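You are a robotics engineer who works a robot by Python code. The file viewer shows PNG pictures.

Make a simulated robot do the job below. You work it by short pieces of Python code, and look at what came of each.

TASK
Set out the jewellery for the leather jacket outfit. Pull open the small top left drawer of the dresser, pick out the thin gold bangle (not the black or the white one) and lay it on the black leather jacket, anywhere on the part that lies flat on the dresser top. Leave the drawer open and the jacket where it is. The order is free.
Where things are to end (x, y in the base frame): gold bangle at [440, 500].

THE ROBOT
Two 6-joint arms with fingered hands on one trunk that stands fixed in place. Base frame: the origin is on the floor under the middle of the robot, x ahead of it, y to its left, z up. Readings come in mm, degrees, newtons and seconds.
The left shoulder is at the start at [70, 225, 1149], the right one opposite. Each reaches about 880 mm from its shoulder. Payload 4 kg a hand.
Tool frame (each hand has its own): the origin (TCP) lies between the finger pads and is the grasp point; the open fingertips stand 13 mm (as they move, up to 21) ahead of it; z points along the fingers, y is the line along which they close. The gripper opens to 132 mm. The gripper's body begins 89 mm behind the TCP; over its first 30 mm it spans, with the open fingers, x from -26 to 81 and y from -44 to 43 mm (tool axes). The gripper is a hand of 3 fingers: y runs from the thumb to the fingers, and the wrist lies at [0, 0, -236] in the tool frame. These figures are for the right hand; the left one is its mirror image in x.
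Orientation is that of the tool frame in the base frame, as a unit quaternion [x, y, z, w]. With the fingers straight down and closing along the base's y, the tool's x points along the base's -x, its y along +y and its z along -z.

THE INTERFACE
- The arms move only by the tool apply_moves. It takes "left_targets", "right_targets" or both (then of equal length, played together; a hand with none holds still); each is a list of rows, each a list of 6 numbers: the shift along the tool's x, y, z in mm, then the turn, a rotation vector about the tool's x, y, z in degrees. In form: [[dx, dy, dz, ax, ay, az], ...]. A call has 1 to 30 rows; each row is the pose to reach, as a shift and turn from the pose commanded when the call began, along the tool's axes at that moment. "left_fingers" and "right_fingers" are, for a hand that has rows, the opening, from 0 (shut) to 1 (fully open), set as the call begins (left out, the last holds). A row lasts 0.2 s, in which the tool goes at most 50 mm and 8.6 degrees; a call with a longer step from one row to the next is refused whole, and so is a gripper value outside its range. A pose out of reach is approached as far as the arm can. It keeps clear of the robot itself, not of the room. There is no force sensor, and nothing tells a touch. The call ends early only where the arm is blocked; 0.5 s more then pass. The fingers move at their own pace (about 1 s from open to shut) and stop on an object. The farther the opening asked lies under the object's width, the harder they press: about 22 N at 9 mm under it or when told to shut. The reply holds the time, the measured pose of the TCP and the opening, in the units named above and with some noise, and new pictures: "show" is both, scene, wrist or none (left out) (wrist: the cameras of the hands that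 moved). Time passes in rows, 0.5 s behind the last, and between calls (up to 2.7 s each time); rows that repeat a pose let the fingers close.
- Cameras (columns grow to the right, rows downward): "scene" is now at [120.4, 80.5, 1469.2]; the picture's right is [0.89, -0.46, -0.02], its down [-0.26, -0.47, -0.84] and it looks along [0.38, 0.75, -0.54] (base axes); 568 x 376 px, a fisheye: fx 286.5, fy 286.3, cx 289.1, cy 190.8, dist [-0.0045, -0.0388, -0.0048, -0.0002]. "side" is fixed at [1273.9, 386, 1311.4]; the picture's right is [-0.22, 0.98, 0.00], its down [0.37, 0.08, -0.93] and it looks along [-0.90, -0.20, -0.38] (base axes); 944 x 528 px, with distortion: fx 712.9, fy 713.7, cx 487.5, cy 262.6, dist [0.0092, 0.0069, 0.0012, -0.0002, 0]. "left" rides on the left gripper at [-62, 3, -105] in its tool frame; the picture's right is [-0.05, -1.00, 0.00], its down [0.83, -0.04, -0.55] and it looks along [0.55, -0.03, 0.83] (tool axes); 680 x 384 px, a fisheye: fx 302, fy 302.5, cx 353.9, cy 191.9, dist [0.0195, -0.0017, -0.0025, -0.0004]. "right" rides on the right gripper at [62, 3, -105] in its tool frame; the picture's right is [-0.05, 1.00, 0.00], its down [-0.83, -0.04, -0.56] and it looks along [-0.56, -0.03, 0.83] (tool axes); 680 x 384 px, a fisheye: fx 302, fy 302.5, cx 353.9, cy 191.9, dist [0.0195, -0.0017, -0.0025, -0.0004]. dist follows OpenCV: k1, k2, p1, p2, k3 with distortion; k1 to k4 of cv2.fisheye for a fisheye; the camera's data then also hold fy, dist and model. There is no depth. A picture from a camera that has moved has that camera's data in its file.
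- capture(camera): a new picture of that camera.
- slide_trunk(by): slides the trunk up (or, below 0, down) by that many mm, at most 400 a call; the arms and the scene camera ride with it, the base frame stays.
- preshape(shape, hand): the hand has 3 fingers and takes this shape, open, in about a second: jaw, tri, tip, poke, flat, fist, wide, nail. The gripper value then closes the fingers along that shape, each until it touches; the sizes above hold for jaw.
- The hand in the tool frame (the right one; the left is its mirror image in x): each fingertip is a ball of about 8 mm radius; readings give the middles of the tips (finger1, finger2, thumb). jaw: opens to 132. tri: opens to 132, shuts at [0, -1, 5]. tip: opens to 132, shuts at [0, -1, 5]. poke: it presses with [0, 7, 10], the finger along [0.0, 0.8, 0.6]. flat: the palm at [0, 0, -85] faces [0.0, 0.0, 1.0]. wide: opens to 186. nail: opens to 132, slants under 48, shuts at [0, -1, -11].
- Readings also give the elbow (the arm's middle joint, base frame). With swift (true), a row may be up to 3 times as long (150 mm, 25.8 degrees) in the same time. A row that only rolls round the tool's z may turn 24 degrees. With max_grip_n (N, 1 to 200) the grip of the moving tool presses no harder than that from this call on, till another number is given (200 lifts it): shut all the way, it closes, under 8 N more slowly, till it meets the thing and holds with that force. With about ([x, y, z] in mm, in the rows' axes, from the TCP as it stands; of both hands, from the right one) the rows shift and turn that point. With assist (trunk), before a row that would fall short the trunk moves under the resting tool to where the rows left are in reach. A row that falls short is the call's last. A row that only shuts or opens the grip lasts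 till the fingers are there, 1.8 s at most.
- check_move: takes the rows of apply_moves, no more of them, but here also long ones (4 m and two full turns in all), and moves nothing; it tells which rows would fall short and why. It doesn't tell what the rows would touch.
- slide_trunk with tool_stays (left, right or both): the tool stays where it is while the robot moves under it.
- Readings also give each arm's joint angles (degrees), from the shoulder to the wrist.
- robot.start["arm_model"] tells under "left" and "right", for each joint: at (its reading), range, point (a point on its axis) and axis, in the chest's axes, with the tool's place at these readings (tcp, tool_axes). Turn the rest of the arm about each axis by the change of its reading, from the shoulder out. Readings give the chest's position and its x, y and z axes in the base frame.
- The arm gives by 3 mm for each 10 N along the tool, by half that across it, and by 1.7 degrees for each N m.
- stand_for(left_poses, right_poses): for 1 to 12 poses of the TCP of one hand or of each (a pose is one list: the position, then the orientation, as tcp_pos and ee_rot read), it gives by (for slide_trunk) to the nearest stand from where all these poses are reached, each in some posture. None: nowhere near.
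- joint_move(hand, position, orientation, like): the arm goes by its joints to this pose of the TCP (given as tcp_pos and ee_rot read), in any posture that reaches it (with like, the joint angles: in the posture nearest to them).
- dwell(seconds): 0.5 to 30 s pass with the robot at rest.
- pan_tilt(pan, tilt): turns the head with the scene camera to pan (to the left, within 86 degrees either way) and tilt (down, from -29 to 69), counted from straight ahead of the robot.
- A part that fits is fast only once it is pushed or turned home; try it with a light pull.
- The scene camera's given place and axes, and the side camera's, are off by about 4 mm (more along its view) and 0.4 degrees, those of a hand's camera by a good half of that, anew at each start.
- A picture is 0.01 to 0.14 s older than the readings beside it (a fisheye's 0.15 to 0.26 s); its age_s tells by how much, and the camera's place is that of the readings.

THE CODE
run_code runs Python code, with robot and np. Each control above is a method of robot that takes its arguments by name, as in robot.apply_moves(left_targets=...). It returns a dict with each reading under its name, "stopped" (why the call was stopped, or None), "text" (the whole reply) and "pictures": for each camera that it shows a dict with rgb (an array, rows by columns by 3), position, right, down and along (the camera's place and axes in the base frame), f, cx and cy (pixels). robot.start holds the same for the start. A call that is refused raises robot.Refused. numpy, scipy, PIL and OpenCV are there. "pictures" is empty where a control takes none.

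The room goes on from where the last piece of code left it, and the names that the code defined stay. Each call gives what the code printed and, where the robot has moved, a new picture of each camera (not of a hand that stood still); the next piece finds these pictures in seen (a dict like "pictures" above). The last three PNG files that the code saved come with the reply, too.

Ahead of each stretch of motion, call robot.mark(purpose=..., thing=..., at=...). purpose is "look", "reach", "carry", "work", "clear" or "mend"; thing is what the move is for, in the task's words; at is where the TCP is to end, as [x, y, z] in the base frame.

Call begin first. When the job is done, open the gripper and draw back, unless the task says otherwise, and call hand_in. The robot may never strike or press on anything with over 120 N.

Request:
begin()

```text
The code runs in /workdir/runs/start0.
t: 0.0
left_tcp_pos: [547.3, 224.0, 1109.9]
left_ee_rot: [0.0, 1.0, 0.0, -0.001]
left_finger_gap: 131.9
left_shape: jaw
left_fingertips: [[-11.5, 73.8, 5.1], [12.3, 73.9, 5.1], [0.0, -75.1, 3.5]]
left_joint angles: [159.1, 0.0, 0.0, 89.4, 0.0, -68.7, 90.0]
left_elbow: [214.3, 226.1, 1437.2]
right_tcp_pos: [533.4, -109.0, 1111.5]
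right_ee_rot: [0.004, 1.0, 0.001, 0.0]
right_finger_gap: 131.8
right_shape: jaw
right_fingertips: [[11.7, 74.3, 4.9], [-11.3, 74.3, 4.9], [0.7, -74.5, 4.0]]
right_joint angles: [161.4, -18.9, 0.0, 89.2, 18.8, -71.1, -89.3]
right_elbow: [196.4, -121.4, 1427.8]
trunk travel left (down, up): [-682.0, 158.0]
chest position: [23.8, 0.2, 1148.3]
chest axes: [[0.9998, 0.0, -0.0191], [0.0, 1.0, 0.0], [0.0191, 0.0, 0.9998]]
head pan, tilt: [62.6, 32.0]
at 0 s; pictures: scene, right, left, side
```

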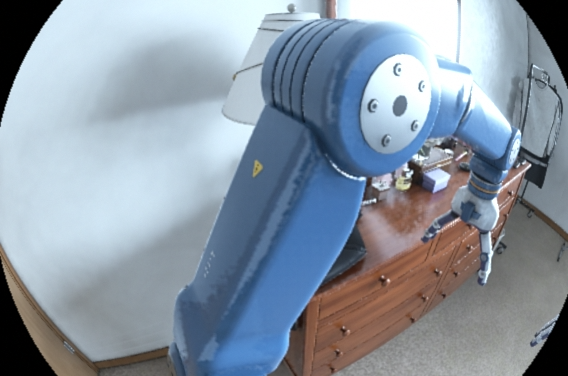

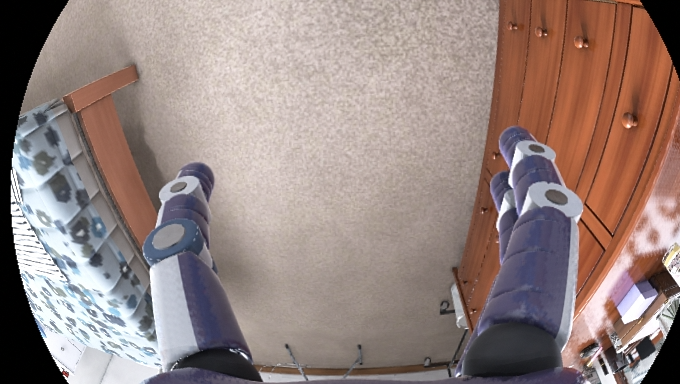

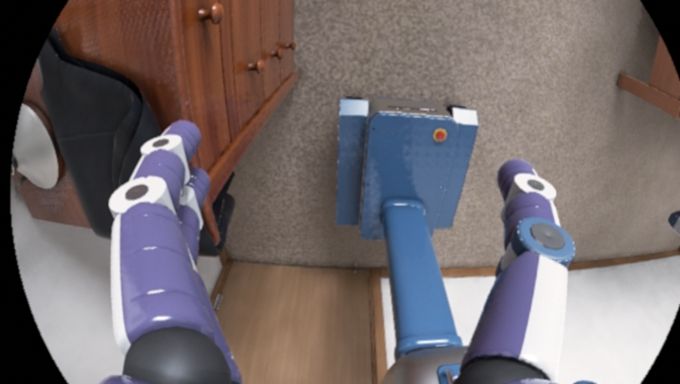

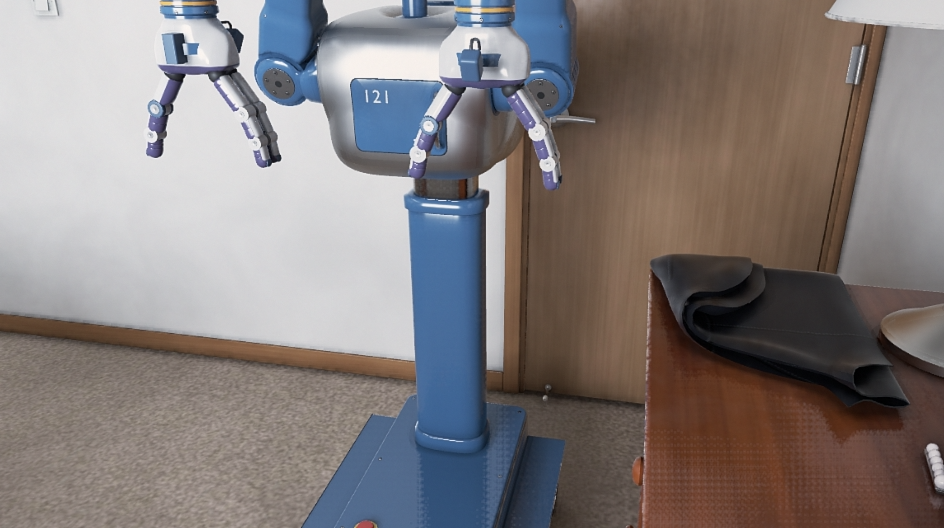

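```python
import numpy as np, cv2
from PIL import Image
from scipy.spatial.transform import Rotation as R
print(robot.start.keys())
for k,v in robot.start['pictures'].items():
    print(k,{a:b for a,b in v.items() if a!='rgb'})
print(robot.start['arm_model'])
def save(p,name,scale=2,crop=None):
    im=Image.fromarray(np.asarray(p['rgb']).astype(np.uint8))
    if crop: im=im.crop(crop)
    im=im.resize((int(im.width*scale),int(im.height*scale)),Image.LANCZOS); im.save(name)
P0=robot.start['pictures']
save(P0['scene'],'a.png',4,(280,120,568,376))
save(P0['right'],'b.png',4,(440,0,680,384))
save(P0['left'],'c.png',4,(0,0,320,300))
```

```text
dict_keys(['stopped', 'text', 't', 'left_tcp_pos', 'left_ee_rot', 'left_finger_gap', 'left_shape', 'left_fingertips', 'left_joint angles', 'left_elbow', 'right_tcp_pos', 'right_ee_rot', 'right_finger_gap', 'right_shape', 'right_fingertips', 'right_joint angles', 'right_elbow', 'trunk travel left (down, up)', 'chest position', 'chest axes', 'head pan, tilt', 'pictures', 'arm_model'])
scene {'position': array([ 120.4,   80.5, 1469.2]), 'right': array([ 0.8877, -0.4601, -0.017 ]), 'down': array([-0.2597, -0.47  , -0.8436]), 'along': array([ 0.3802,  0.7532, -0.5367]), 'f': 286.5, 'cx': 289.1, 'cy': 190.8, 'fy': 286.3, 'dist': array([-0.0045, -0.0388, -0.0048, -0.0002]), 'model': 'fisheye', 'age_s': 0.203}
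right {'position': array([ 471.5, -106.7, 1216.3]), 'right': array([ 5.840e-02,  9.983e-01, -6.000e-04]), 'down': array([ 0.8297, -0.0483,  0.5562]), 'along': array([ 0.5552, -0.033 , -0.8311]), 'f': 302.0, 'cx': 353.9, 'cy': 191.9, 'fy': 302.5, 'dist': array([ 0.0195, -0.0017, -0.0025, -0.0004]), 'model': 'fisheye', 'age_s': 0.184}
left {'position': array([ 607.7,  227.8, 1214.2]), 'right': array([ 5.120e-02, -9.987e-01, -8.000e-04]), 'down': array([-0.8295, -0.043 ,  0.5569]), 'along': array([-0.5562, -0.0278, -0.8305]), 'f': 302.0, 'cx': 353.9, 'cy': 191.9, 'fy': 302.5, 'dist': array([ 0.0195, -0.0017, -0.0025, -0.0004]), 'model': 'fisheye', 'age_s': 0.229}
side {'position': array([1273.9,  386. , 1311.4]), 'right': array([-0.2185,  0.9758,  0.    ]), 'down': array([ 0.3708,  0.083 , -0.925 ]), 'along': array([-0.9026, -0.2021, -0.38  ]), 'f': 712.9, 'cx': 487.5, 'cy': 262.6, 'fy': 713.7, 'dist': array([ 0.0092,  0.0069,  0.0012, -0.0002,  0.    ]), 'model': 'radial', 'age_s': 0.037}
{'left': {'at': [159.13, 0.0, 0.0, 89.4, 0.0, -68.72, 90.0], 'range': [[-66.0, 170.0], [-23.0, 147.0], [0.0, 0.0], [2.0, 144.0], [-164.0, 164.0], [-115.0, 115.0], [-172.0, 172.0]], 'point': [[48.0, 155.0, 1.4], [48.0, 225.0, 1.4], [80.8, 225.0, 92.4], [185.4, 225.0, 294.8], [291.2, 225.0, 289.7], [495.1, 225.0, 218.8], [497.1, 225.0, 163.9]], 'axis': [[0.0, -1.0, 0.0], [-0.941, 0.0, 0.3383], [0.0, 0.0, 0.0], [0.0, 1.0, 0.0], [-0.9445, 0.0, 0.3284], [0.0, -1.0, 0.0], [-0.0368, 0.0, 0.9993]], 'slides': [False, False, False, False, False, False, False], 'tcp': [503.8, 225.0, -17.4], 'tool_axes': [[-0.9993, 0.0, -0.0368], [0.0, 1.0, 0.0], [0.0368, 0.0, -0.9993]]}, 'right': {'at': [161.42, -18.92, 0.0, 89.18, 18.78, -71.05, -89.33], 'range': [[-66.0, 170.0], [-23.0, 147.0], [0.0, 0.0], [2.0, 144.0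], [-164.0, 164.0], [-115.0, 115.0], [-172.0, 172.0]], 'point': [[48.0, -155.0, 1.4], [48.0, -225.0, 1.4], [75.6, -193.6, 88.7], [168.4, -120.4, 283.4], [273.8, -110.2, 281.3], [480.5, -109.2, 219.3], [482.6, -109.3, 164.3]], 'axis': [[0.0, -1.0, 0.0], [0.9538, 0.0, -0.3005], [0.0, 0.0, 0.0], [-0.0974, 0.946, -0.3092], [0.9577, 0.0046, -0.2876], [0.0051, -1.0, 0.0009], [0.039, -0.0007, -0.9992]], 'slides': [False, False, False, False, False, False, False], 'tcp': [489.7, -109.4, -16.9], 'tool_axes': [[-0.9992, 0.0066, -0.039], [0.0066, 1.0, -0.0005], [0.039, -0.0007, -0.9992]]}}
at 0 s; pictures: a.png, b.png, c.png
```

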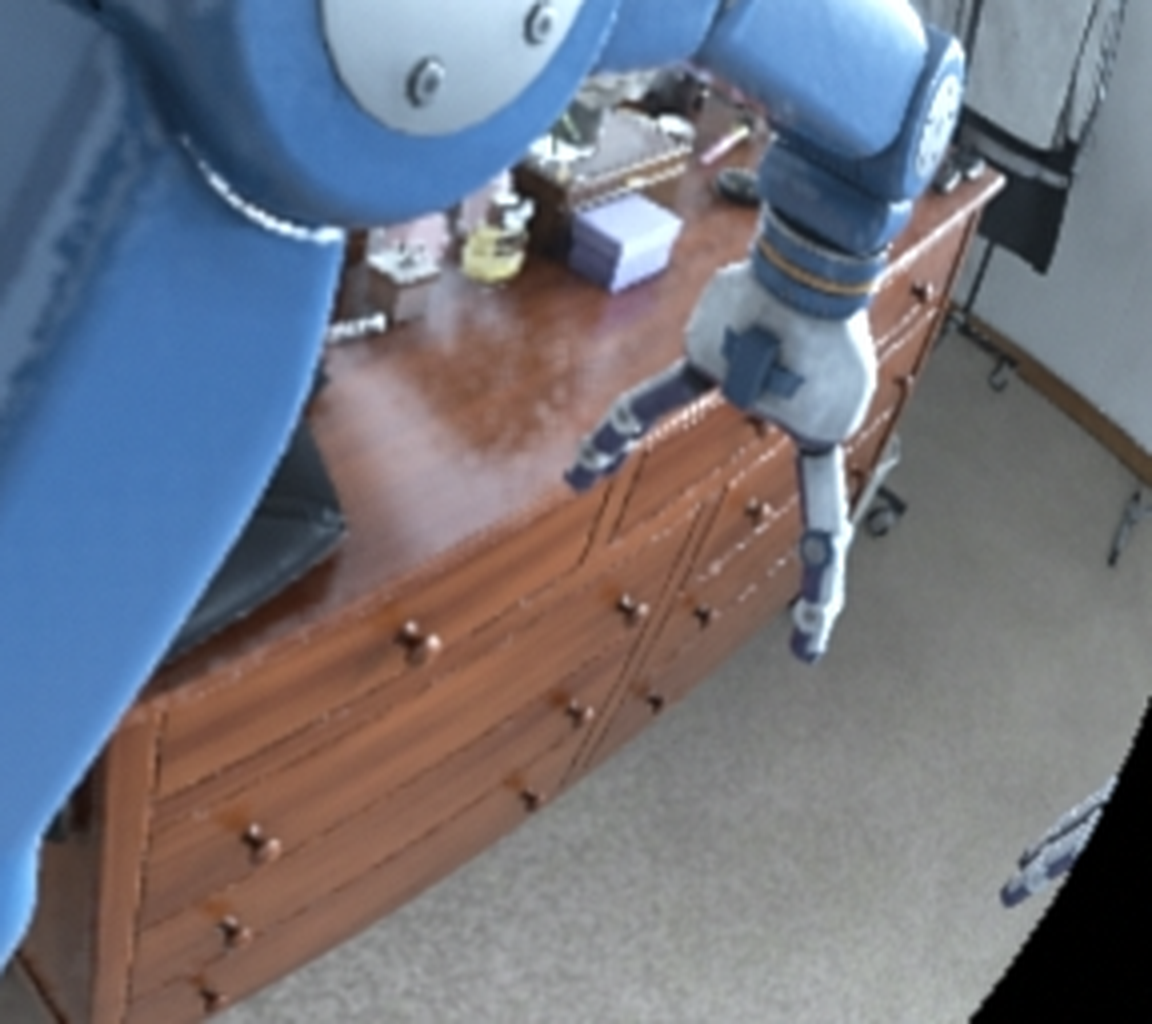

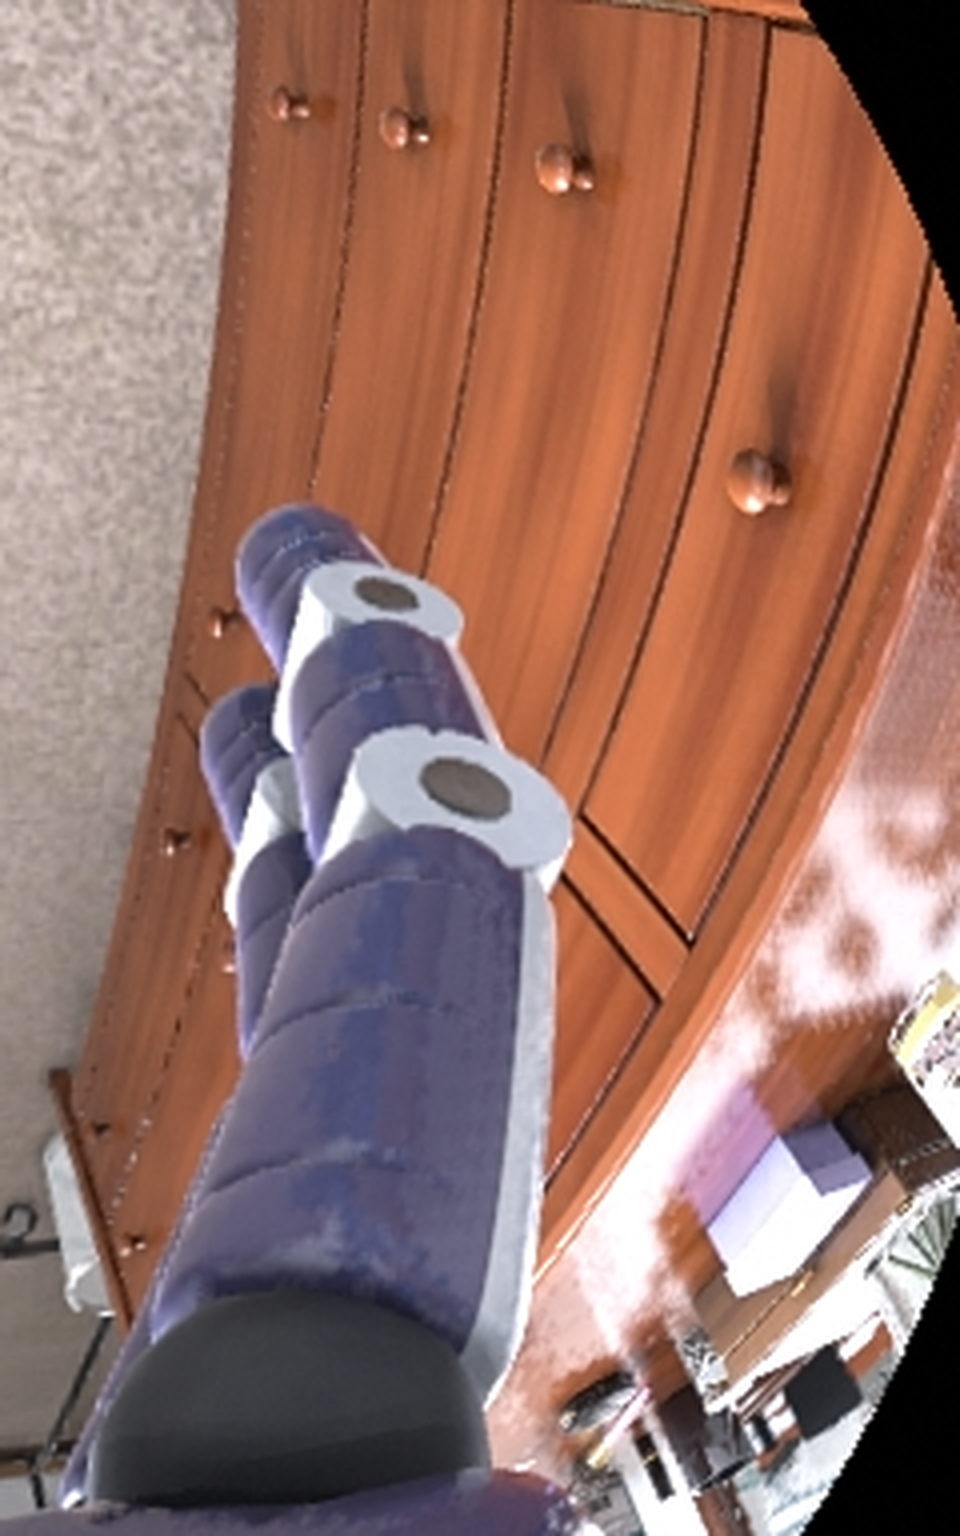

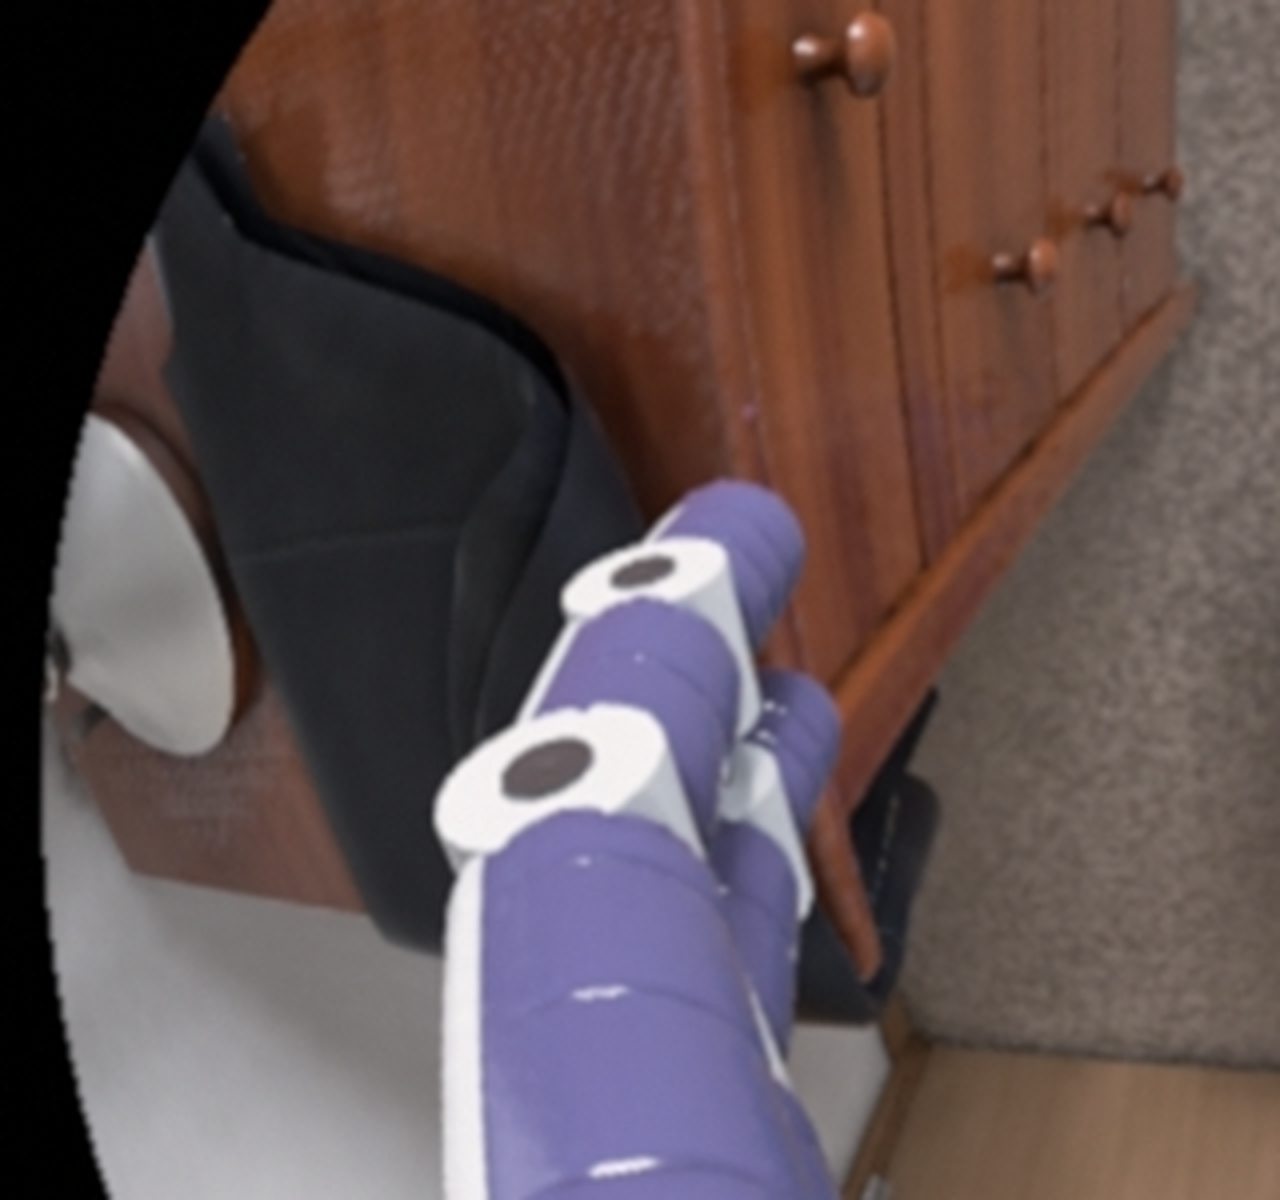

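```python
def ray(p,u,v):
    K=np.array([[p['f'],0,p['cx']],[0,p.get('fy',p['f']),p['cy']],[0,0,1.]])
    d=np.asarray(p['dist'],float)
    if p['model']=='fisheye':
        x=(u-p['cx'])/p['f']; y=(v-p['cy'])/K[1,1]; rd=np.hypot(x,y); th=rd
        for _ in range(30):
            f=th*(1+d[0]*th**2+d[1]*th**4+d[2]*th**6+d[3]*th**8)-rd
            df=1+3*d[0]*th**2+5*d[1]*th**4+7*d[2]*th**6+9*d[3]*th**8
            th-=f/df
        c=np.array([np.sin(th)*x/max(rd,1e-9),np.sin(th)*y/max(rd,1e-9),np.cos(th)])
    else:
        xy=cv2.undistortPoints(np.array([[[u,v]]],float),K,d)[0,0]; c=np.array([xy[0],xy[1],1.]);c/=np.linalg.norm(c)
    w=c[0]*np.asarray(p['right'])+c[1]*np.asarray(p['down'])+c[2]*np.asarray(p['along'])
    return np.asarray(p['position'],float),w/np.linalg.norm(w)
def proj(p,X):
    X=np.atleast_2d(np.asarray(X,float))-p['position']
    c=np.stack([X@p['right'],X@p['down'],X@p['along']],1); d=np.asarray(p['dist'],float)
    if p['model']=='fisheye':
        r=np.hypot(c[:,0],c[:,1]); th=np.arctan2(r,c[:,2]); td=th*(1+d[0]*th**2+d[1]*th**4+d[2]*th**6+d[3]*th**8)
        x=td*c[:,0]/np.maximum(r,1e-9); y=td*c[:,1]/np.maximum(r,1e-9)
    else:
        a=c[:,0]/c[:,2]; b=c[:,1]/c[:,2]; r2=a*a+b*b; k=1+d[0]*r2+d[1]*r2**2+d[4]*r2**3
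        x=a*k+2*d[2]*a*b+d[3]*(r2+2*a*a); y=b*k+d[2]*(r2+2*b*b)+2*d[3]*a*b
    return np.stack([x*p['f']+p['cx'],y*p.get('fy',p['f'])+p['cy']],1)
def tri(obs):
    A=np.zeros((3,3));b=np.zeros(3);rs=[ray(*o) for o in obs]
    for o,w in rs:
        M=np.eye(3)-np.outer(w,w);A+=M;b+=M@o
    X=np.linalg.solve(A,b)
    return X.round(1),[round(float(np.linalg.norm(np.cross(X-o,w))),1) for o,w in rs]
def onplane(p,u,v,ax,val):
    o,w=ray(p,u,v);t=(val-o[ax])/w[ax];return (o+t*w).round(1)
def cp(x,y,scale,x0,y0): return (x0+(x+.5)/scale-.5,y0+(y+.5)/scale-.5)
# knob head
o=[(P0['scene'],*cp(424,646,4,280,120)),(P0['right'],*cp(752,482,4,440,0)),(P0['left'],*cp(870,54,4,0,0))]
print('knob',tri(o)); print(tri(o[1:]), tri(o[:2]), tri([o[0],o[2]]))
print(proj(P0['side'],tri(o)[0]))
print('knob2',tri([(P0['scene'],*cp(265,846,4,280,120)),(P0['right'],*cp(555,168,4,440,0)),(P0['left'],*cp(1042,263,4,0,0))]))
print('knob3',tri([(P0['scene'],*cp(237,933,4,280,120)),(P0['right'],*cp(397,128,4,440,0)),(P0['left'],*cp(1120,212,4,0,0))]))
print('knob base',tri([(P0['scene'],*cp(408,634,4,280,120)),(P0['right'],*cp(778,490,4,440,0)),(P0['left'],*cp(808,56,4,0,0))]))
save(P0['side'],'a.png',3,(600,220,944,528))
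```

```text
knob (array([615.4, 419.1, 796.1]), [5.6, 3.5, 4.0])
(array([614.4, 414.9, 796.7]), [2.3, 2.3]) (array([621.7, 427.4, 788. ]), [2.6, 2.6]) (array([612. , 416.8, 804.1]), [3.8, 3.8])
[[648.11899656 477.43808861]]
knob2 (array([498.7, 421. , 591.3]), [7.0, 4.2, 3.6])
knob3 (array([498.8, 422.9, 403. ]), [7.3, 4.2, 3.6])
knob base (array([617.1, 441.3, 794.6]), [1.1, 3.0, 2.6])
at 0 s; pictures: a.png
```

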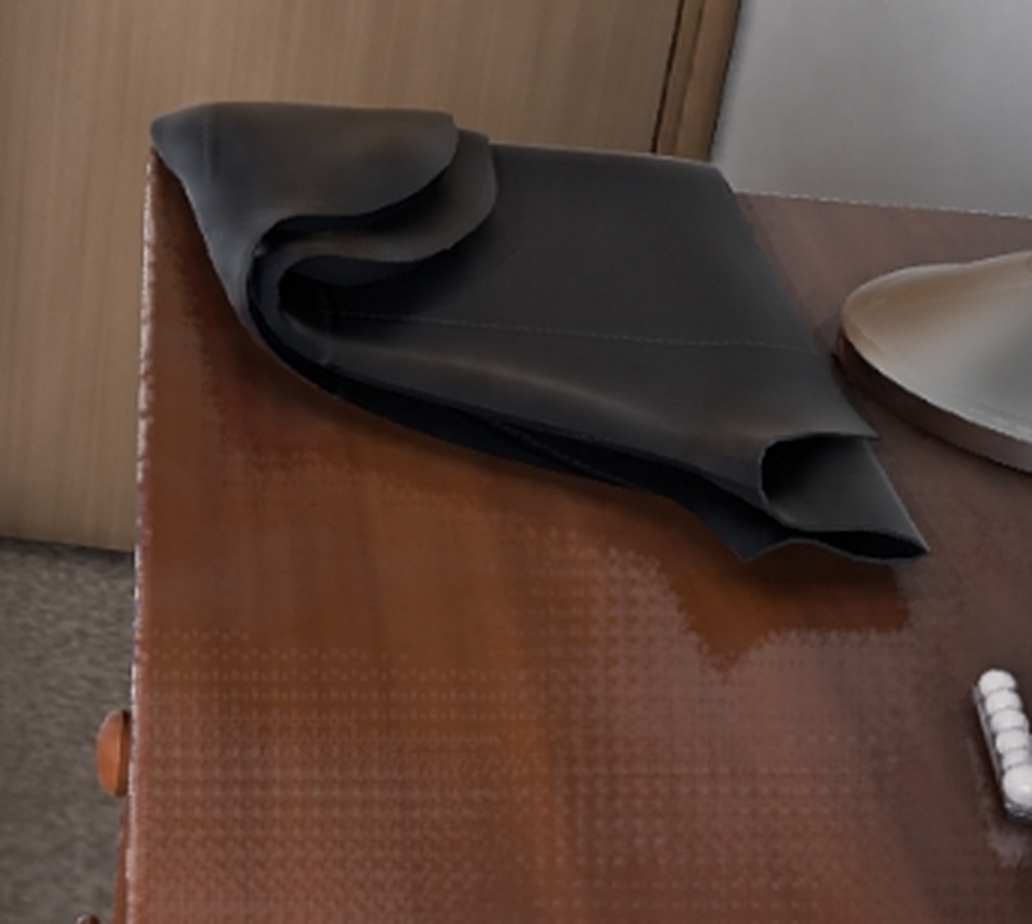

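```python
o=[(P0['scene'],*cp(424,646,4,280,120)),(P0['right'],*cp(752,482,4,440,0)),(P0['left'],*cp(870,54,4,0,0)),(P0['side'],*cp(118,753,3,600,220))]
print('knob',tri(o)); print(tri(o[1:]), tri(o[2:]))
# drawer front corners from right camera on plane y
for y in (435,440,445):
    print(y,[onplane(P0['right'],*cp(a,b,4,440,0),1,y) for a,b in [(768,28),(584,818),(690,942),(930,262),(706,15)]])
    print('  scene',[onplane(P0['scene'],*cp(a,b,4,280,120),1,y) for a,b in [(163,715),(155,797),(582,563),(612,484)]])
# jacket corner
print('jacket corner',tri([(P0['side'],*cp(926,550,3,600,220)),(P0['left'],*cp(215,120,4,0,0))]))
print('jacket seam end',tri([(P0['side'],*cp(830,355,3,600,220)),(P0['left'],*cp(238,558,4,0,0))]))
print('jacket seam start',tri([(P0['side'],*cp(330,315,3,600,220)),(P0['left'],*cp(460,524,4,0,0))]))
print('top corner',tri([(P0['side'],*cp(152,152,3,600,220)),(P0['left'],*cp(872,975,4,0,0))]))
for z in (860,870,880,890):
    print(z,[onplane(P0['side'],*cp(a,b,3,600,220),2,z) for a,b in [(152,152),(135,600),(128,920),(745,195),(1030,217)]])
    print('  left',[onplane(P0['left'],*cp(a,b,4,0,0),2,z) for a,b in [(722,20),(745,300),(872,975),(132,872),(360,912)]])
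```

```text
knob (array([613.3, 413.4, 801.9]), [7.9, 4.5, 1.1, 4.6])
(array([613.6, 410.2, 801.9]), [2.4, 3.4, 1.4]) (array([612.9, 410.8, 802.7]), [2.3, 2.3])
435 [array([394.1, 435. , 736.3]), array([858.4, 435. , 739.5]), array([857.7, 435. , 856.5]), array([482.5, 435. , 859.5]), array([392.5, 435. , 688.8])]
  scene [array([382.3, 435. , 866.3]), array([383.4, 435. , 763.6]), array([841.8, 435. , 752.6]), array([840.2, 435. , 849.8])]
440 [array([393.3, 440. , 731.8]), array([861.9, 440. , 735.1]), array([861.2, 440. , 853.2]), array([482.6, 440. , 856.2]), array([391.7, 440. , 684. ])]
  scene [array([386. , 440. , 857.8]), array([387.1, 440. , 753.6]), array([852. , 440. , 742.5]), array([850.3, 440. , 841.1])]
445 [array([392.6, 445. , 727.4]), array([865.5, 445. , 730.7]), array([864.8, 445. , 849.9]), array([482.7, 445. , 852.9]), array([391. , 445. , 679.1])]
  scene [array([389.7, 445. , 849.3]), array([390.9, 445. , 743.7]), array([862.2, 445. , 732.4]), array([860.5, 445. , 832.3])]
jacket corner (array([637.7, 634.8, 924.9]), [16.2, 16.2])
jacket seam end (array([484.3, 656.2, 926.4]), [1.7, 1.7])
jacket seam start (array([508. , 482.5, 947.6]), [13.3, 13.3])
top corner (array([310.4, 409.4, 917.1]), [2.3, 2.3])
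860 [array([176., 411., 860.]), array([601.1, 410. , 860. ]), array([764.5, 411. , 860. ]), array([166.5, 709.5, 860. ]), array([163.9, 842.2, 860. ])]
  left [array([628.9, 437.6, 860. ]), array([538.4, 438.4, 860. ]), array([250.7, 447.3, 860. ]), array([ 249.1, 1031.5,  860. ]), array([249.8, 774.4, 860. ])]
870 [array([200.3, 410.4, 870. ]), array([616. , 409.4, 870. ]), array([775.7, 410.4, 870. ]), array([191.1, 702.4, 870. ]), array([188.5, 832.1, 870. ])]
  left [array([628.3, 431.6, 870. ]), array([540.4, 432.5, 870. ]), array([260.7, 441.1, 870. ]), array([ 259.3, 1008.9,  870. ]), array([259.9, 758.9, 870. ])]
880 [array([224.6, 409.9, 880. ]), array([630.9, 408.9, 880. ]), array([787. , 409.9, 880. ]), array([215.6, 695.2, 880. ]), array([213.1, 822. , 880. ])]
  left [array([627.7, 425.7, 880. ]), array([542.3, 426.6, 880. ]), array([270.8, 434.9, 880. ]), array([269.4, 986.2, 880. ]), array([270. , 743.5, 880. ])]
890 [array([248.9, 409.3, 890. ]), array([645.8, 408.4, 890. ]), array([798.3, 409.3, 890. ]), array([240.1, 688. , 890. ]), array([237.7, 811.9, 890. ])]
  left [array([627.1, 419.8, 890. ]), array([544.3, 420.6, 890. ]), array([280.9, 428.7, 890. ]), array([279.5, 963.5, 890. ]), array([280.1, 728.1, 890. ])]
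at 0 s; pictures: none, as the robot has not moved
```

```python
from scipy.optimize import least_squares
AM=robot.start['arm_model']
def fk(hand,q,chest=None,axes=None,full=False):
    m=AM[hand]
    T=np.eye(4); pts=[]
    for i in range(7):
        p=np.array(m['point'][i]); pts.append(T[:3,:3]@p+T[:3,3])
        a=np.array(m['axis'][i])
        if np.linalg.norm(a)<.5: continue
        Rm=R.from_rotvec(a/np.linalg.norm(a)*np.radians(q[i]-m['at'][i])).as_matrix()
        Ti=np.eye(4);Ti[:3,:3]=Rm;Ti[:3,3]=p-Rm@p;T=T@Ti
    pos=T[:3,:3]@np.array(m['tcp'])+T[:3,3]; Rt=T[:3,:3]@np.array(m['tool_axes']).T
    C=np.array(axes).T; c=np.array(chest)
    if full: return c+C@pos,C@Rt,[c+C@p for p in pts]
    return c+C@pos,C@Rt
S=robot.start
CH=np.array(S['chest position']);CA=np.array(S['chest axes'])
print(fk('left',S['left_joint angles'],CH,CA,True))
idx=[0,1,3,4,5,6]
def ik(hand,pos,Rm,q0,dz=0):
    rng=np.array(AM[hand]['range'])[idx]
    def f(x):
        q=np.zeros(7);q[idx]=x;p,r=fk(hand,q,CH+[0,0,dz],CA)
        return np.r_[p-pos,200*R.from_matrix(r@Rm.T).as_rotvec()]
    x0=np.clip(np.array(q0)[idx],rng[:,0]+.01,rng[:,1]-.01)
    s=least_squares(f,x0,bounds=(rng[:,0],rng[:,1]))
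    q=np.zeros(7);q[idx]=s.x;return q,np.linalg.norm(s.fun)
def frame(z,y):
    z=np.array(z,float);z/=np.linalg.norm(z);y=np.array(y,float);y-=z*(y@z);y/=np.linalg.norm(y);return np.stack([np.cross(y,z),y,z],1)
np.set_printoptions(precision=1,suppress=True,linewidth=160)
q0=np.array(S['left_joint angles'])
for dz in (0,-100,-200):
  for pitch,yaw in [(0,0),(20,0),(35,0),(20,20),(35,20),(45,0)]:
    z=[np.sin(np.radians(yaw))*np.cos(np.radians(pitch)),np.cos(np.radians(yaw))*np.cos(np.radians(pitch)),-np.sin(np.radians(pitch))]
    Rm=frame(z,[0,0,1])
    out=[]
    q=q0
    for y in (412,300,150):
        q,e=ik('left',np.array([614,y,801.]),Rm,q,dz); out.append((q[idx].round(0),round(e,1)))
    print(dz,pitch,yaw,out)
```

```text
(array([ 527.23492893,  225.2       , 1121.04391589]), array([[-0.9998061 ,  0.        ,  0.01753151],
       [ 0.        ,  1.        ,  0.        ],
       [-0.01753151,  0.        , -0.9998061 ]]), [array([  71.81714,  155.2    , 1148.78292]), array([  71.81714,  225.2    , 1148.78292]), array([ 106.3959852 ,  225.2       , 1239.12014694]), array([ 214.94579945,  225.2       , 1439.42499785]), array([ 320.62348706,  225.2       , 1432.24990416]), array([ 523.08933443,  225.2       , 1357.36357303]), array([ 524.03075781,  225.2       , 1302.43618789])])
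0 0 0 [(array([ 63.,  -4.,  11., -89., -94., 128.]), np.float64(2.1)), (array([  63.,  -14.,   11.,  -88., -101.,  128.]), np.float64(13.9)), (array([  61.,  -23.,    7.,  -88., -104.,  126.]), np.float64(67.8))]
0 20 0 [(array([ 89.,  -4.,  50., -75., -77., 140.]), np.float64(0.0)), (array([ 84., -15.,  40., -67., -86., 138.]), np.float64(0.0)), (array([ 69., -23.,   6., -65., -99., 124.]), np.float64(42.6))]
0 35 0 [(array([ 99.,  -1.,  61., -66., -63., 137.]), np.float64(0.0)), (array([ 97., -13.,  56., -56., -71., 137.]), np.float64(0.0)), (array([ 71., -23.,   2., -54., -97., 121.]), np.float64(16.6))]
0 20 20 [(array([ 99.,  -3.,  77., -98., -65., 158.]), np.float64(0.0)), (array([ 97., -17.,  72., -83., -69., 153.]), np.float64(0.0)), (array([ 63., -23.,   2., -77., -91., 117.]), np.float64(55.9))]
0 35 20 [(array([107.,   1.,  82., -92., -50., 150.]), np.float64(0.0)), (array([106., -15.,  79., -75., -53., 147.]), np.float64(0.0)), (array([ 89., -23.,  39., -52., -75., 123.]), np.float64(51.7))]
0 45 0 [(array([104.,   2.,  65., -60., -56., 131.]), np.float64(0.0)), (array([103., -11.,  62., -49., -62., 133.]), np.float64(0.0)), (array([ 90., -23.,  34., -40., -82., 129.]), np.float64(10.2))]
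-100 0 0 [(array([ 92.,  -5.,  54., -86., -93., 142.]), np.float64(0.0)), (array([  88.,  -16.,   43.,  -79., -102.,  137.]), np.float64(0.0)), (array([  68.,  -23.,    6.,  -88., -112.,  118.]), np.float64(61.0))]
-100 20 0 [(array([106.,  -4.,  66., -73., -76., 139.]), np.float64(0.0)), (array([103., -17.,  59., -62., -84., 137.]), np.float64(0.0)), (array([  76.,  -23.,    3.,  -63., -108.,  115.]), np.float64(46.0))]
-100 35 0 [(array([114.,  -1.,  72., -64., -65., 132.]), np.float64(0.0)), (array([112., -15.,  67., -51., -71., 132.]), np.float64(0.0)), (array([  80.,  -23.,    2.,  -50., -107.,  114.]), np.float64(28.5))]
-100 20 20 [(array([115.,  -4.,  90., -96., -64., 154.]), np.float64(0.0)), (array([114., -21.,  85., -77., -65., 149.]), np.float64(0.0)), (array([  74.,  -23.,    2.,  -69., -100.,  107.]), np.float64(78.4))]
-100 35 20 [(array([122.,   1.,  92., -87., -50., 142.]), np.float64(0.0)), (array([122., -17.,  88., -67., -51., 138.]), np.float64(0.0)), (array([108., -23.,  52., -40., -73., 114.]), np.float64(66.8))]
-100 45 0 [(array([118.,   3.,  74., -57., -59., 125.]), np.float64(0.0)), (array([117., -12.,  71., -44., -64., 127.]), np.float64(0.0)), (array([105., -23.,  42., -32., -85., 123.]), np.float64(22.3))]
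-200 0 0 [(array([109.,  -6.,  68., -84., -92., 139.]), np.float64(0.0)), (array([106., -19.,  60., -74., -99., 135.]), np.float64(0.0)), (array([  76.,  -23.,    3.,  -89., -115.,  107.]), np.float64(64.5))]
-200 20 0 [(array([120.,  -5.,  74., -71., -77., 133.]), np.float64(0.0)), (array([118., -18.,  67., -58., -84., 131.]), np.float64(0.0)), (array([  86.,  -23.,    2.,  -61., -115.,  106.]), np.float64(50.9))]
-200 35 0 [(array([126.,  -1.,  76., -61., -69., 124.]), np.float64(0.0)), (array([125., -15.,  71., -47., -74., 124.]), np.float64(0.0)), (array([  91.,  -23.,    2.,  -48., -114.,  106.]), np.float64(34.0))]
-200 20 20 [(array([130.,  -4.,  96., -91., -62., 144.]), np.float64(0.0)), (array([129., -23.,  91., -70., -62., 139.]), np.float64(0.0)), (array([  86.,  -23.,    2.,  -63., -107.,   98.]), np.float64(89.5))]
-200 35 20 [(array([136.,   1.,  95., -79., -52., 129.]), np.float64(0.0)), (array([136., -18.,  92., -57., -52., 125.]), np.float64(0.0)), (array([123., -23.,  57., -32., -76., 105.]), np.float64(70.0))]
-200 45 0 [(array([129.,   3.,  75., -53., -65., 117.]), np.float64(0.0)), (array([129., -12.,  73., -40., -69., 118.]), np.float64(0.0)), (array([117., -23.,  45., -27., -90., 116.]), np.float64(24.5))]
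at 0 s; pictures: none, as the robot has not moved
```

```python
from PIL import ImageDraw
def tips(r,hand='left'):
    Rm=R.from_quat(r[hand+'_ee_rot']).as_matrix()
    return np.array(r[hand+'_tcp_pos'])+np.array(r[hand+'_fingertips'])@Rm.T
def overlay(p,pts,name,scale=3,crop=None,col=(255,0,0),rad=3):
    im=Image.fromarray(np.asarray(p['rgb']).astype(np.uint8))
    if crop is None: crop=(0,0,im.width,im.height)
    im=im.crop(crop); im=im.resize((int(im.width*scale),int(im.height*scale)),Image.LANCZOS)
    d=ImageDraw.Draw(im)
    for u,v in proj(p,pts):
        x=(u-crop[0]+.5)*scale-.5;y=(v-crop[1]+.5)*scale-.5
        d.ellipse([x-rad,y-rad,x+rad,y+rad],outline=col,fill=col)
    im.save(name)
T=np.r_[tips(S),tips(S,'right')]
print(T)
overlay(P0['side'],T,'a.png',3,(120,60,600,220))
overlay(P0['scene'],T,'b.png',5,(400,180,568,376))
overlay(P0['left'],T[:3],'c.png',2)
```

```text
[[ 558.8  297.8 1104.8]
 [ 535.   297.9 1104.8]
 [ 547.3  148.9 1106.4]
 [ 522.3  -34.6 1106.7]
 [ 545.3  -34.8 1106.7]
 [ 532.1 -183.5 1107.4]]
at 0 s; pictures: a.png, b.png, c.png
```

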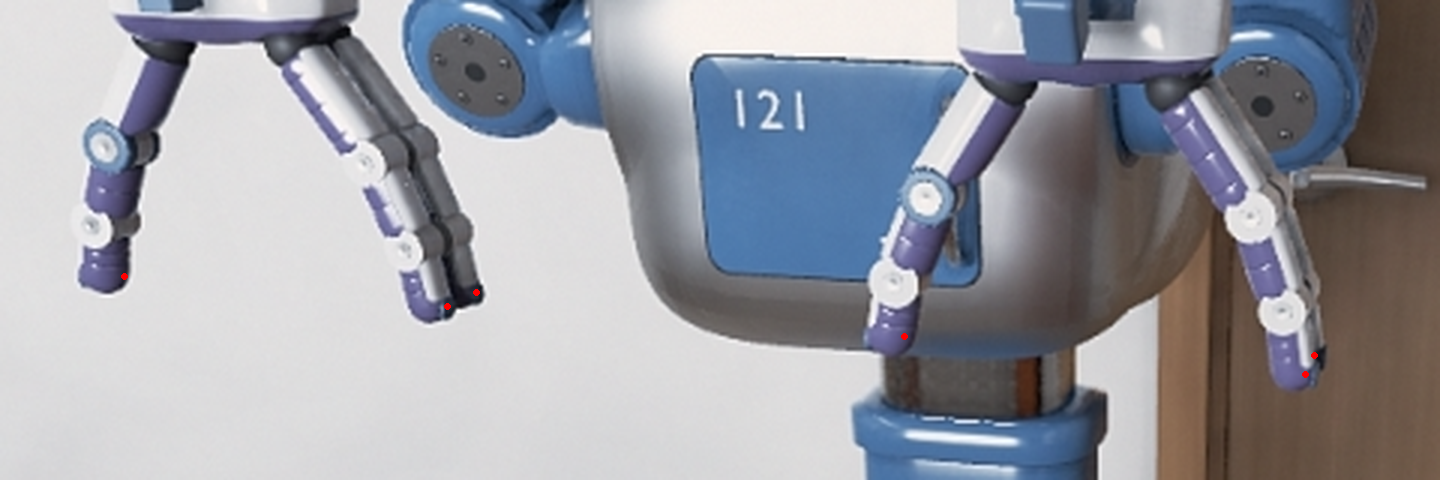

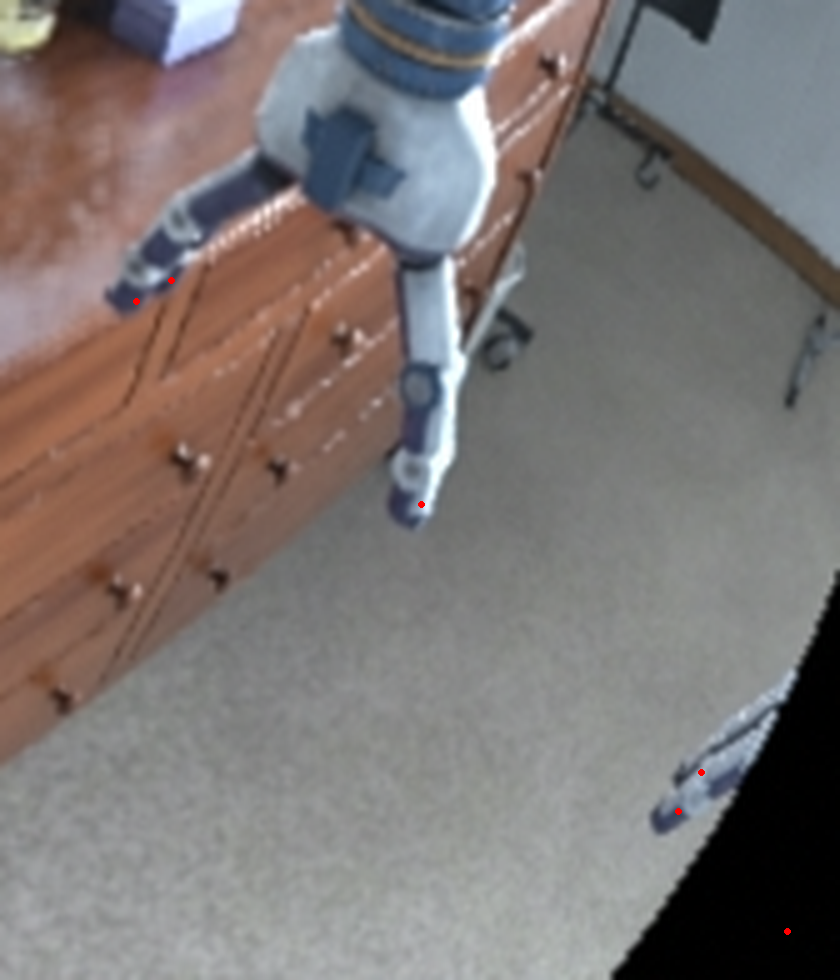

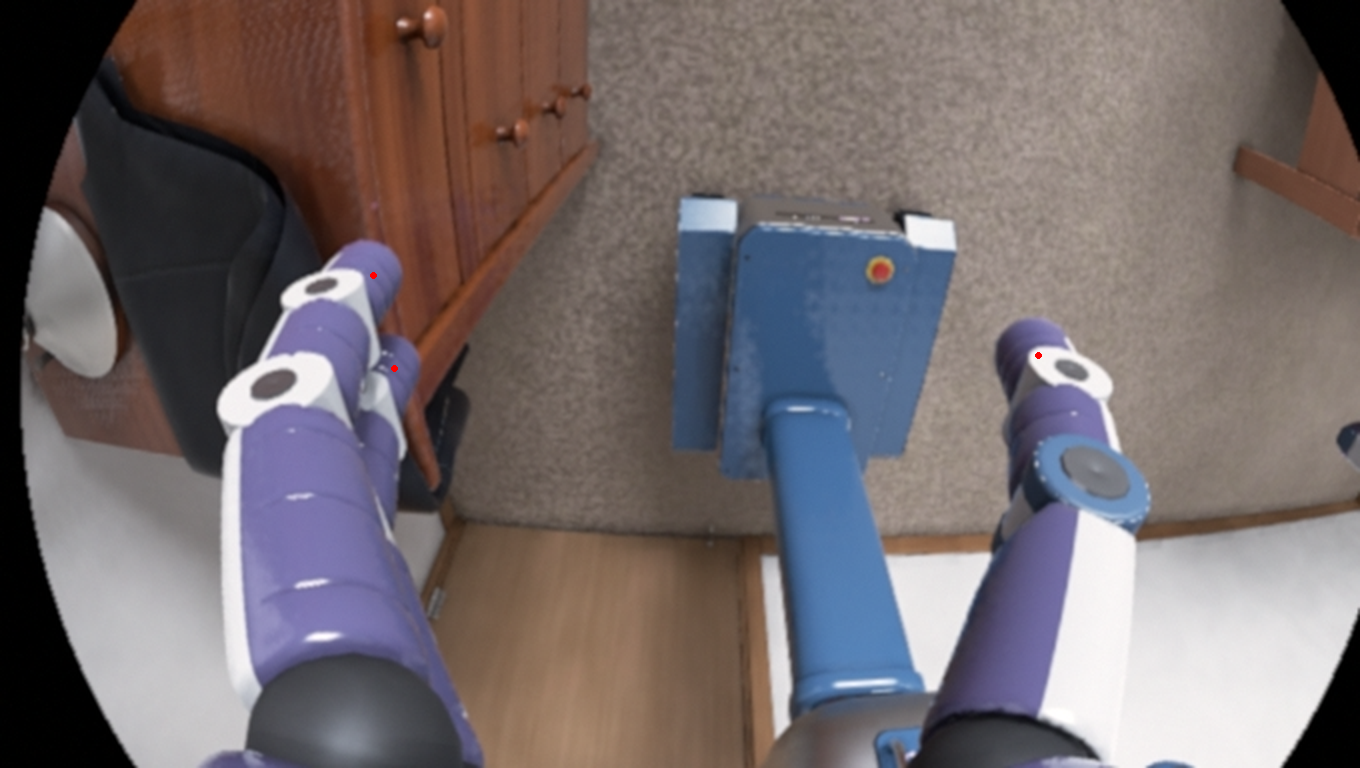

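```python
def grasp_frame(theta,phi):
    # theta: angle from +Y ; phi: 0 = tilted down, 90 = tilted towards +X
    t,p=np.radians([theta,phi])
    z=np.array([np.sin(t)*np.sin(p),np.cos(t),-np.sin(t)*np.cos(p)])
    y=np.array([np.cos(p),0,np.sin(p)])
    return frame(z,y)
for dz in (0,80):
  for th,ph in [(35,0),(45,0),(45,20),(45,40),(55,0),(55,20),(55,40),(50,-15)]:
    Rm=grasp_frame(th,ph); q=np.array([100,0,0,60,-50,-60,20.]); ok=[]
    for y in range(412,60,-10):
        q,e=ik('left',np.array([614-10,y,801.+5]),Rm,q,dz)
        if e<1: ok.append(y); ql=q
        if y==412: qs=q
    print(dz,th,ph,(max(ok),min(ok)) if ok else None,qs[idx].round(0),ql[idx].round(0))
for th,ph in [(45,0),(45,20),(50,20),(55,20)]:
    qq=R.from_matrix(grasp_frame(th,ph)).as_quat()
    for ye in (200,170,140,110):
        r=robot.stand_for(left_poses=[[614,412,801,*qq],[614,ye,801,*qq]])
        print(th,ph,ye,r['text'] if isinstance(r,dict) else r)
save(P0['scene'],'a.png',4,(200,0,400,160))
```

```text
0 35 0 (412, 202) [101.  -1.  65. -67. -63.  49.] [ 94. -23.  47. -49. -80.  47.]
0 45 0 (412, 182) [106.   2.  69. -61. -55.  43.] [100. -23.  53. -39. -71.  44.]
0 45 20 (412, 232) [111.   3.  86. -87. -45.  82.] [110. -23.  78. -58. -50.  76.]
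0 45 40 (412, 262) [ 110.    3.   95. -116.  -50.  123.] [110. -22.  90. -87. -48. 118.]
0 55 0 (412, 162) [110.   6.  71. -53. -49.  34.] [105. -23.  59. -30. -63.  39.]
0 55 20 (412, 212) [116.   8.  90. -90. -35.  80.] [115. -23.  84. -54. -38.  73.]
0 55 40 (412, 242) [ 115.   10.  101. -131.  -44.  129.] [115. -22.  98. -97. -38. 127.]
0 50 -15 (412, 152) [ 99.   4.  51. -45. -68.  16.] [ 80. -21.  11. -36. -98.  20.]
80 35 0 (412, 202) [ 87.  -1.  50. -67. -63.  48.] [ 69. -20.  15. -57. -87.  40.]
80 45 0 (412, 142) [ 93.   2.  57. -61. -54.  44.] [ 66. -23.   3. -50. -89.  35.]
80 45 20 (412, 202) [ 98.   3.  75. -89. -44.  86.] [ 94. -23.  63. -62. -56.  79.]
80 45 40 (412, 222) [  97.    3.   84. -117.  -51.  126.] [ 95. -23.  75. -86. -54. 116.]
80 55 0 (412, 132) [ 97.   6.  61. -53. -46.  36.] [ 88. -23.  39. -36. -68.  42.]
80 55 20 (412, 192) [103.   7.  81. -94. -34.  86.] [101. -22.  73. -60. -42.  80.]
80 55 40 (412, 212) [ 101.    8.   90. -133.  -44.  134.] [100. -23.  85. -97. -44. 127.]
80 50 -15 (412, 242) [ 83.   3.  33. -44. -69.  14.] [ 72. -12.  11. -40. -87.  18.]
45 0 200 by: 0.0
45 0 170 by: None
45 0 140 by: None
45 0 110 by: None
45 20 200 by: 100.0
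45 20 170 by: 100.0
45 20 140 by: None
45 20 110 by: None
50 20 200 by: 100.0
50 20 170 by: 100.0
50 20 140 by: None
50 20 110 by: None
55 20 200 by: 100.0
55 20 170 by: 100.0
55 20 140 by: None
55 20 110 by: None
at 0 s; pictures: scene, side, a.png
```

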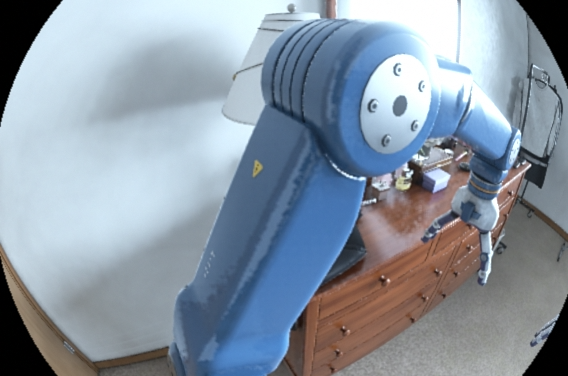

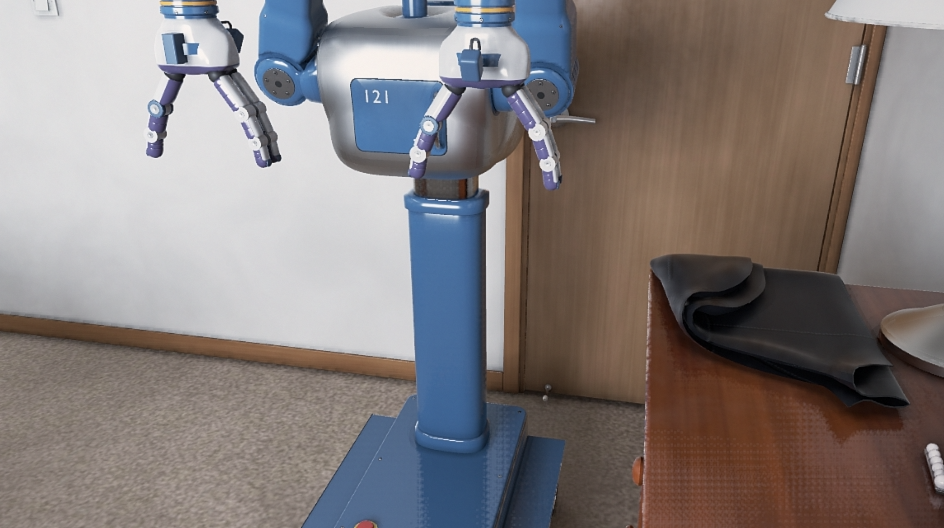

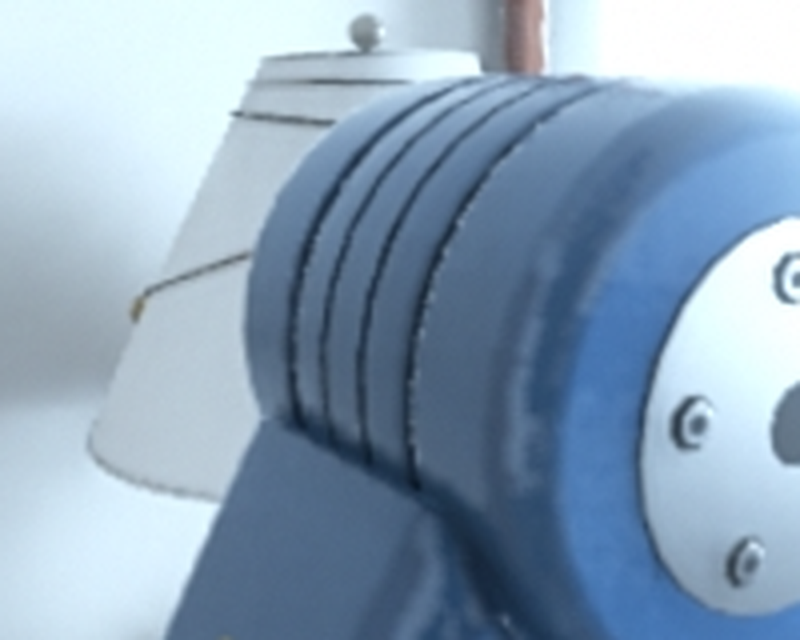

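```python
cmd={'p':np.array([547.3,224.0,1109.9]),'R':R.from_quat([0,1,0,0]).as_matrix()}
def rows_from(poses,base=None):
    b=base or cmd
    return [[*map(float,b['R'].T@(np.asarray(p)-b['p'])),*map(float,np.degrees(R.from_matrix(b['R'].T@Rm).as_rotvec()))] for p,Rm in poses]
for th,ph in [(47,0),(47,-6),(47,-12),(50,-6),(50,-12)]:
    Rm=grasp_frame(th,ph)
    poses=[(np.array([614,411,801])-70*Rm[:,2],Rm),([614,411,801],Rm)]+[([614,y,801],Rm) for y in (300,220,200,180,160,140,120)]
    r=robot.check_move(left_targets=rows_from(poses))
    print(th,ph,r['text'])
print([onplane(P0['side'],826,15,0,x) for x in (420,460,500)])
print([onplane(P0['side'],881,330,2,z) for z in (915,925)])
print([onplane(P0['scene'],291,8,0,x) for x in (420,460,500)])
```

```text
47 0 left hand would fall short: row 6, 7, 8, 9 (row 6: the arm would meet the robot's body; short by 7.0 mm and 0.0 degrees; no clear posture reaches the last pose from here; it does with the tool turned by [-30.0, 0.0, 0.0] degrees about the base axes; with assist the robot looks for a place from which the rows are in reach)
left fingertips at the last pose, as now bent (base frame): [[686.0, 116.0, 790.0], [686.0, 133.0, 806.0], [537.0, 124.0, 799.0]]
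47 -6 left hand would fall short: row 9 (row 9: joint 2 at its end (1 is at the shoulder); short by 16.0 mm and 0.0 degrees; no clear posture reaches the last pose from here; with assist the robot looks for a place from which the rows are in reach)
left fingertips at the last pose, as now bent (base frame): [[684.0, 116.0, 782.0], [686.0, 133.0, 799.0], [537.0, 124.0, 807.0]]
47 -12 left hand would fall short: row 8, 9 (row 8: the arm is stretched; short by 20.0 mm and 0.0 degrees; no clear posture reaches the last pose from here; with assist the robot looks for a place from which the rows are in reach)
left fingertips at the last pose, as now bent (base frame): [[682.0, 116.0, 775.0], [685.0, 133.0, 791.0], [538.0, 124.0, 814.0]]
50 -6 left hand would fall short: row 9 (row 9: joint 2 at its end (1 is at the shoulder); short by 10.0 mm and 0.0 degrees; no clear posture reaches the last pose from here; it does with the tool turned by [-30.0, 0.0, 3.0] degrees about the base axes; with assist the robot looks for a place from which the rows are in reach)
left fingertips at the last pose, as now bent (base frame): [[684.0, 115.0, 783.0], [686.0, 133.0, 798.0], [537.0, 124.0, 807.0]]
50 -12 left hand would fall short: row 8, 9 (row 8: the arm is stretched; short by 10.0 mm and 0.0 degrees; the last pose is in reach with the trunk moved by -50.0 mm; with assist the robot looks for a place from which the rows are in reach)
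left fingertips at the last pose, as now bent (base frame): [[682.0, 115.0, 775.0], [685.0, 133.0, 790.0], [538.0, 124.0, 814.0]]
[array([ 420. ,  560. , 1266.5]), array([ 460. ,  551.9, 1268.6]), array([ 500. ,  543.7, 1270.7])]
[array([434.7, 676.9, 915. ]), array([455.9, 669.5, 925. ])]
[array([ 420. ,  647.9, 1519. ]), array([ 460. ,  723.7, 1525.7]), array([ 500. ,  799.4, 1532.3])]
at 0 s; pictures: scene, side
```

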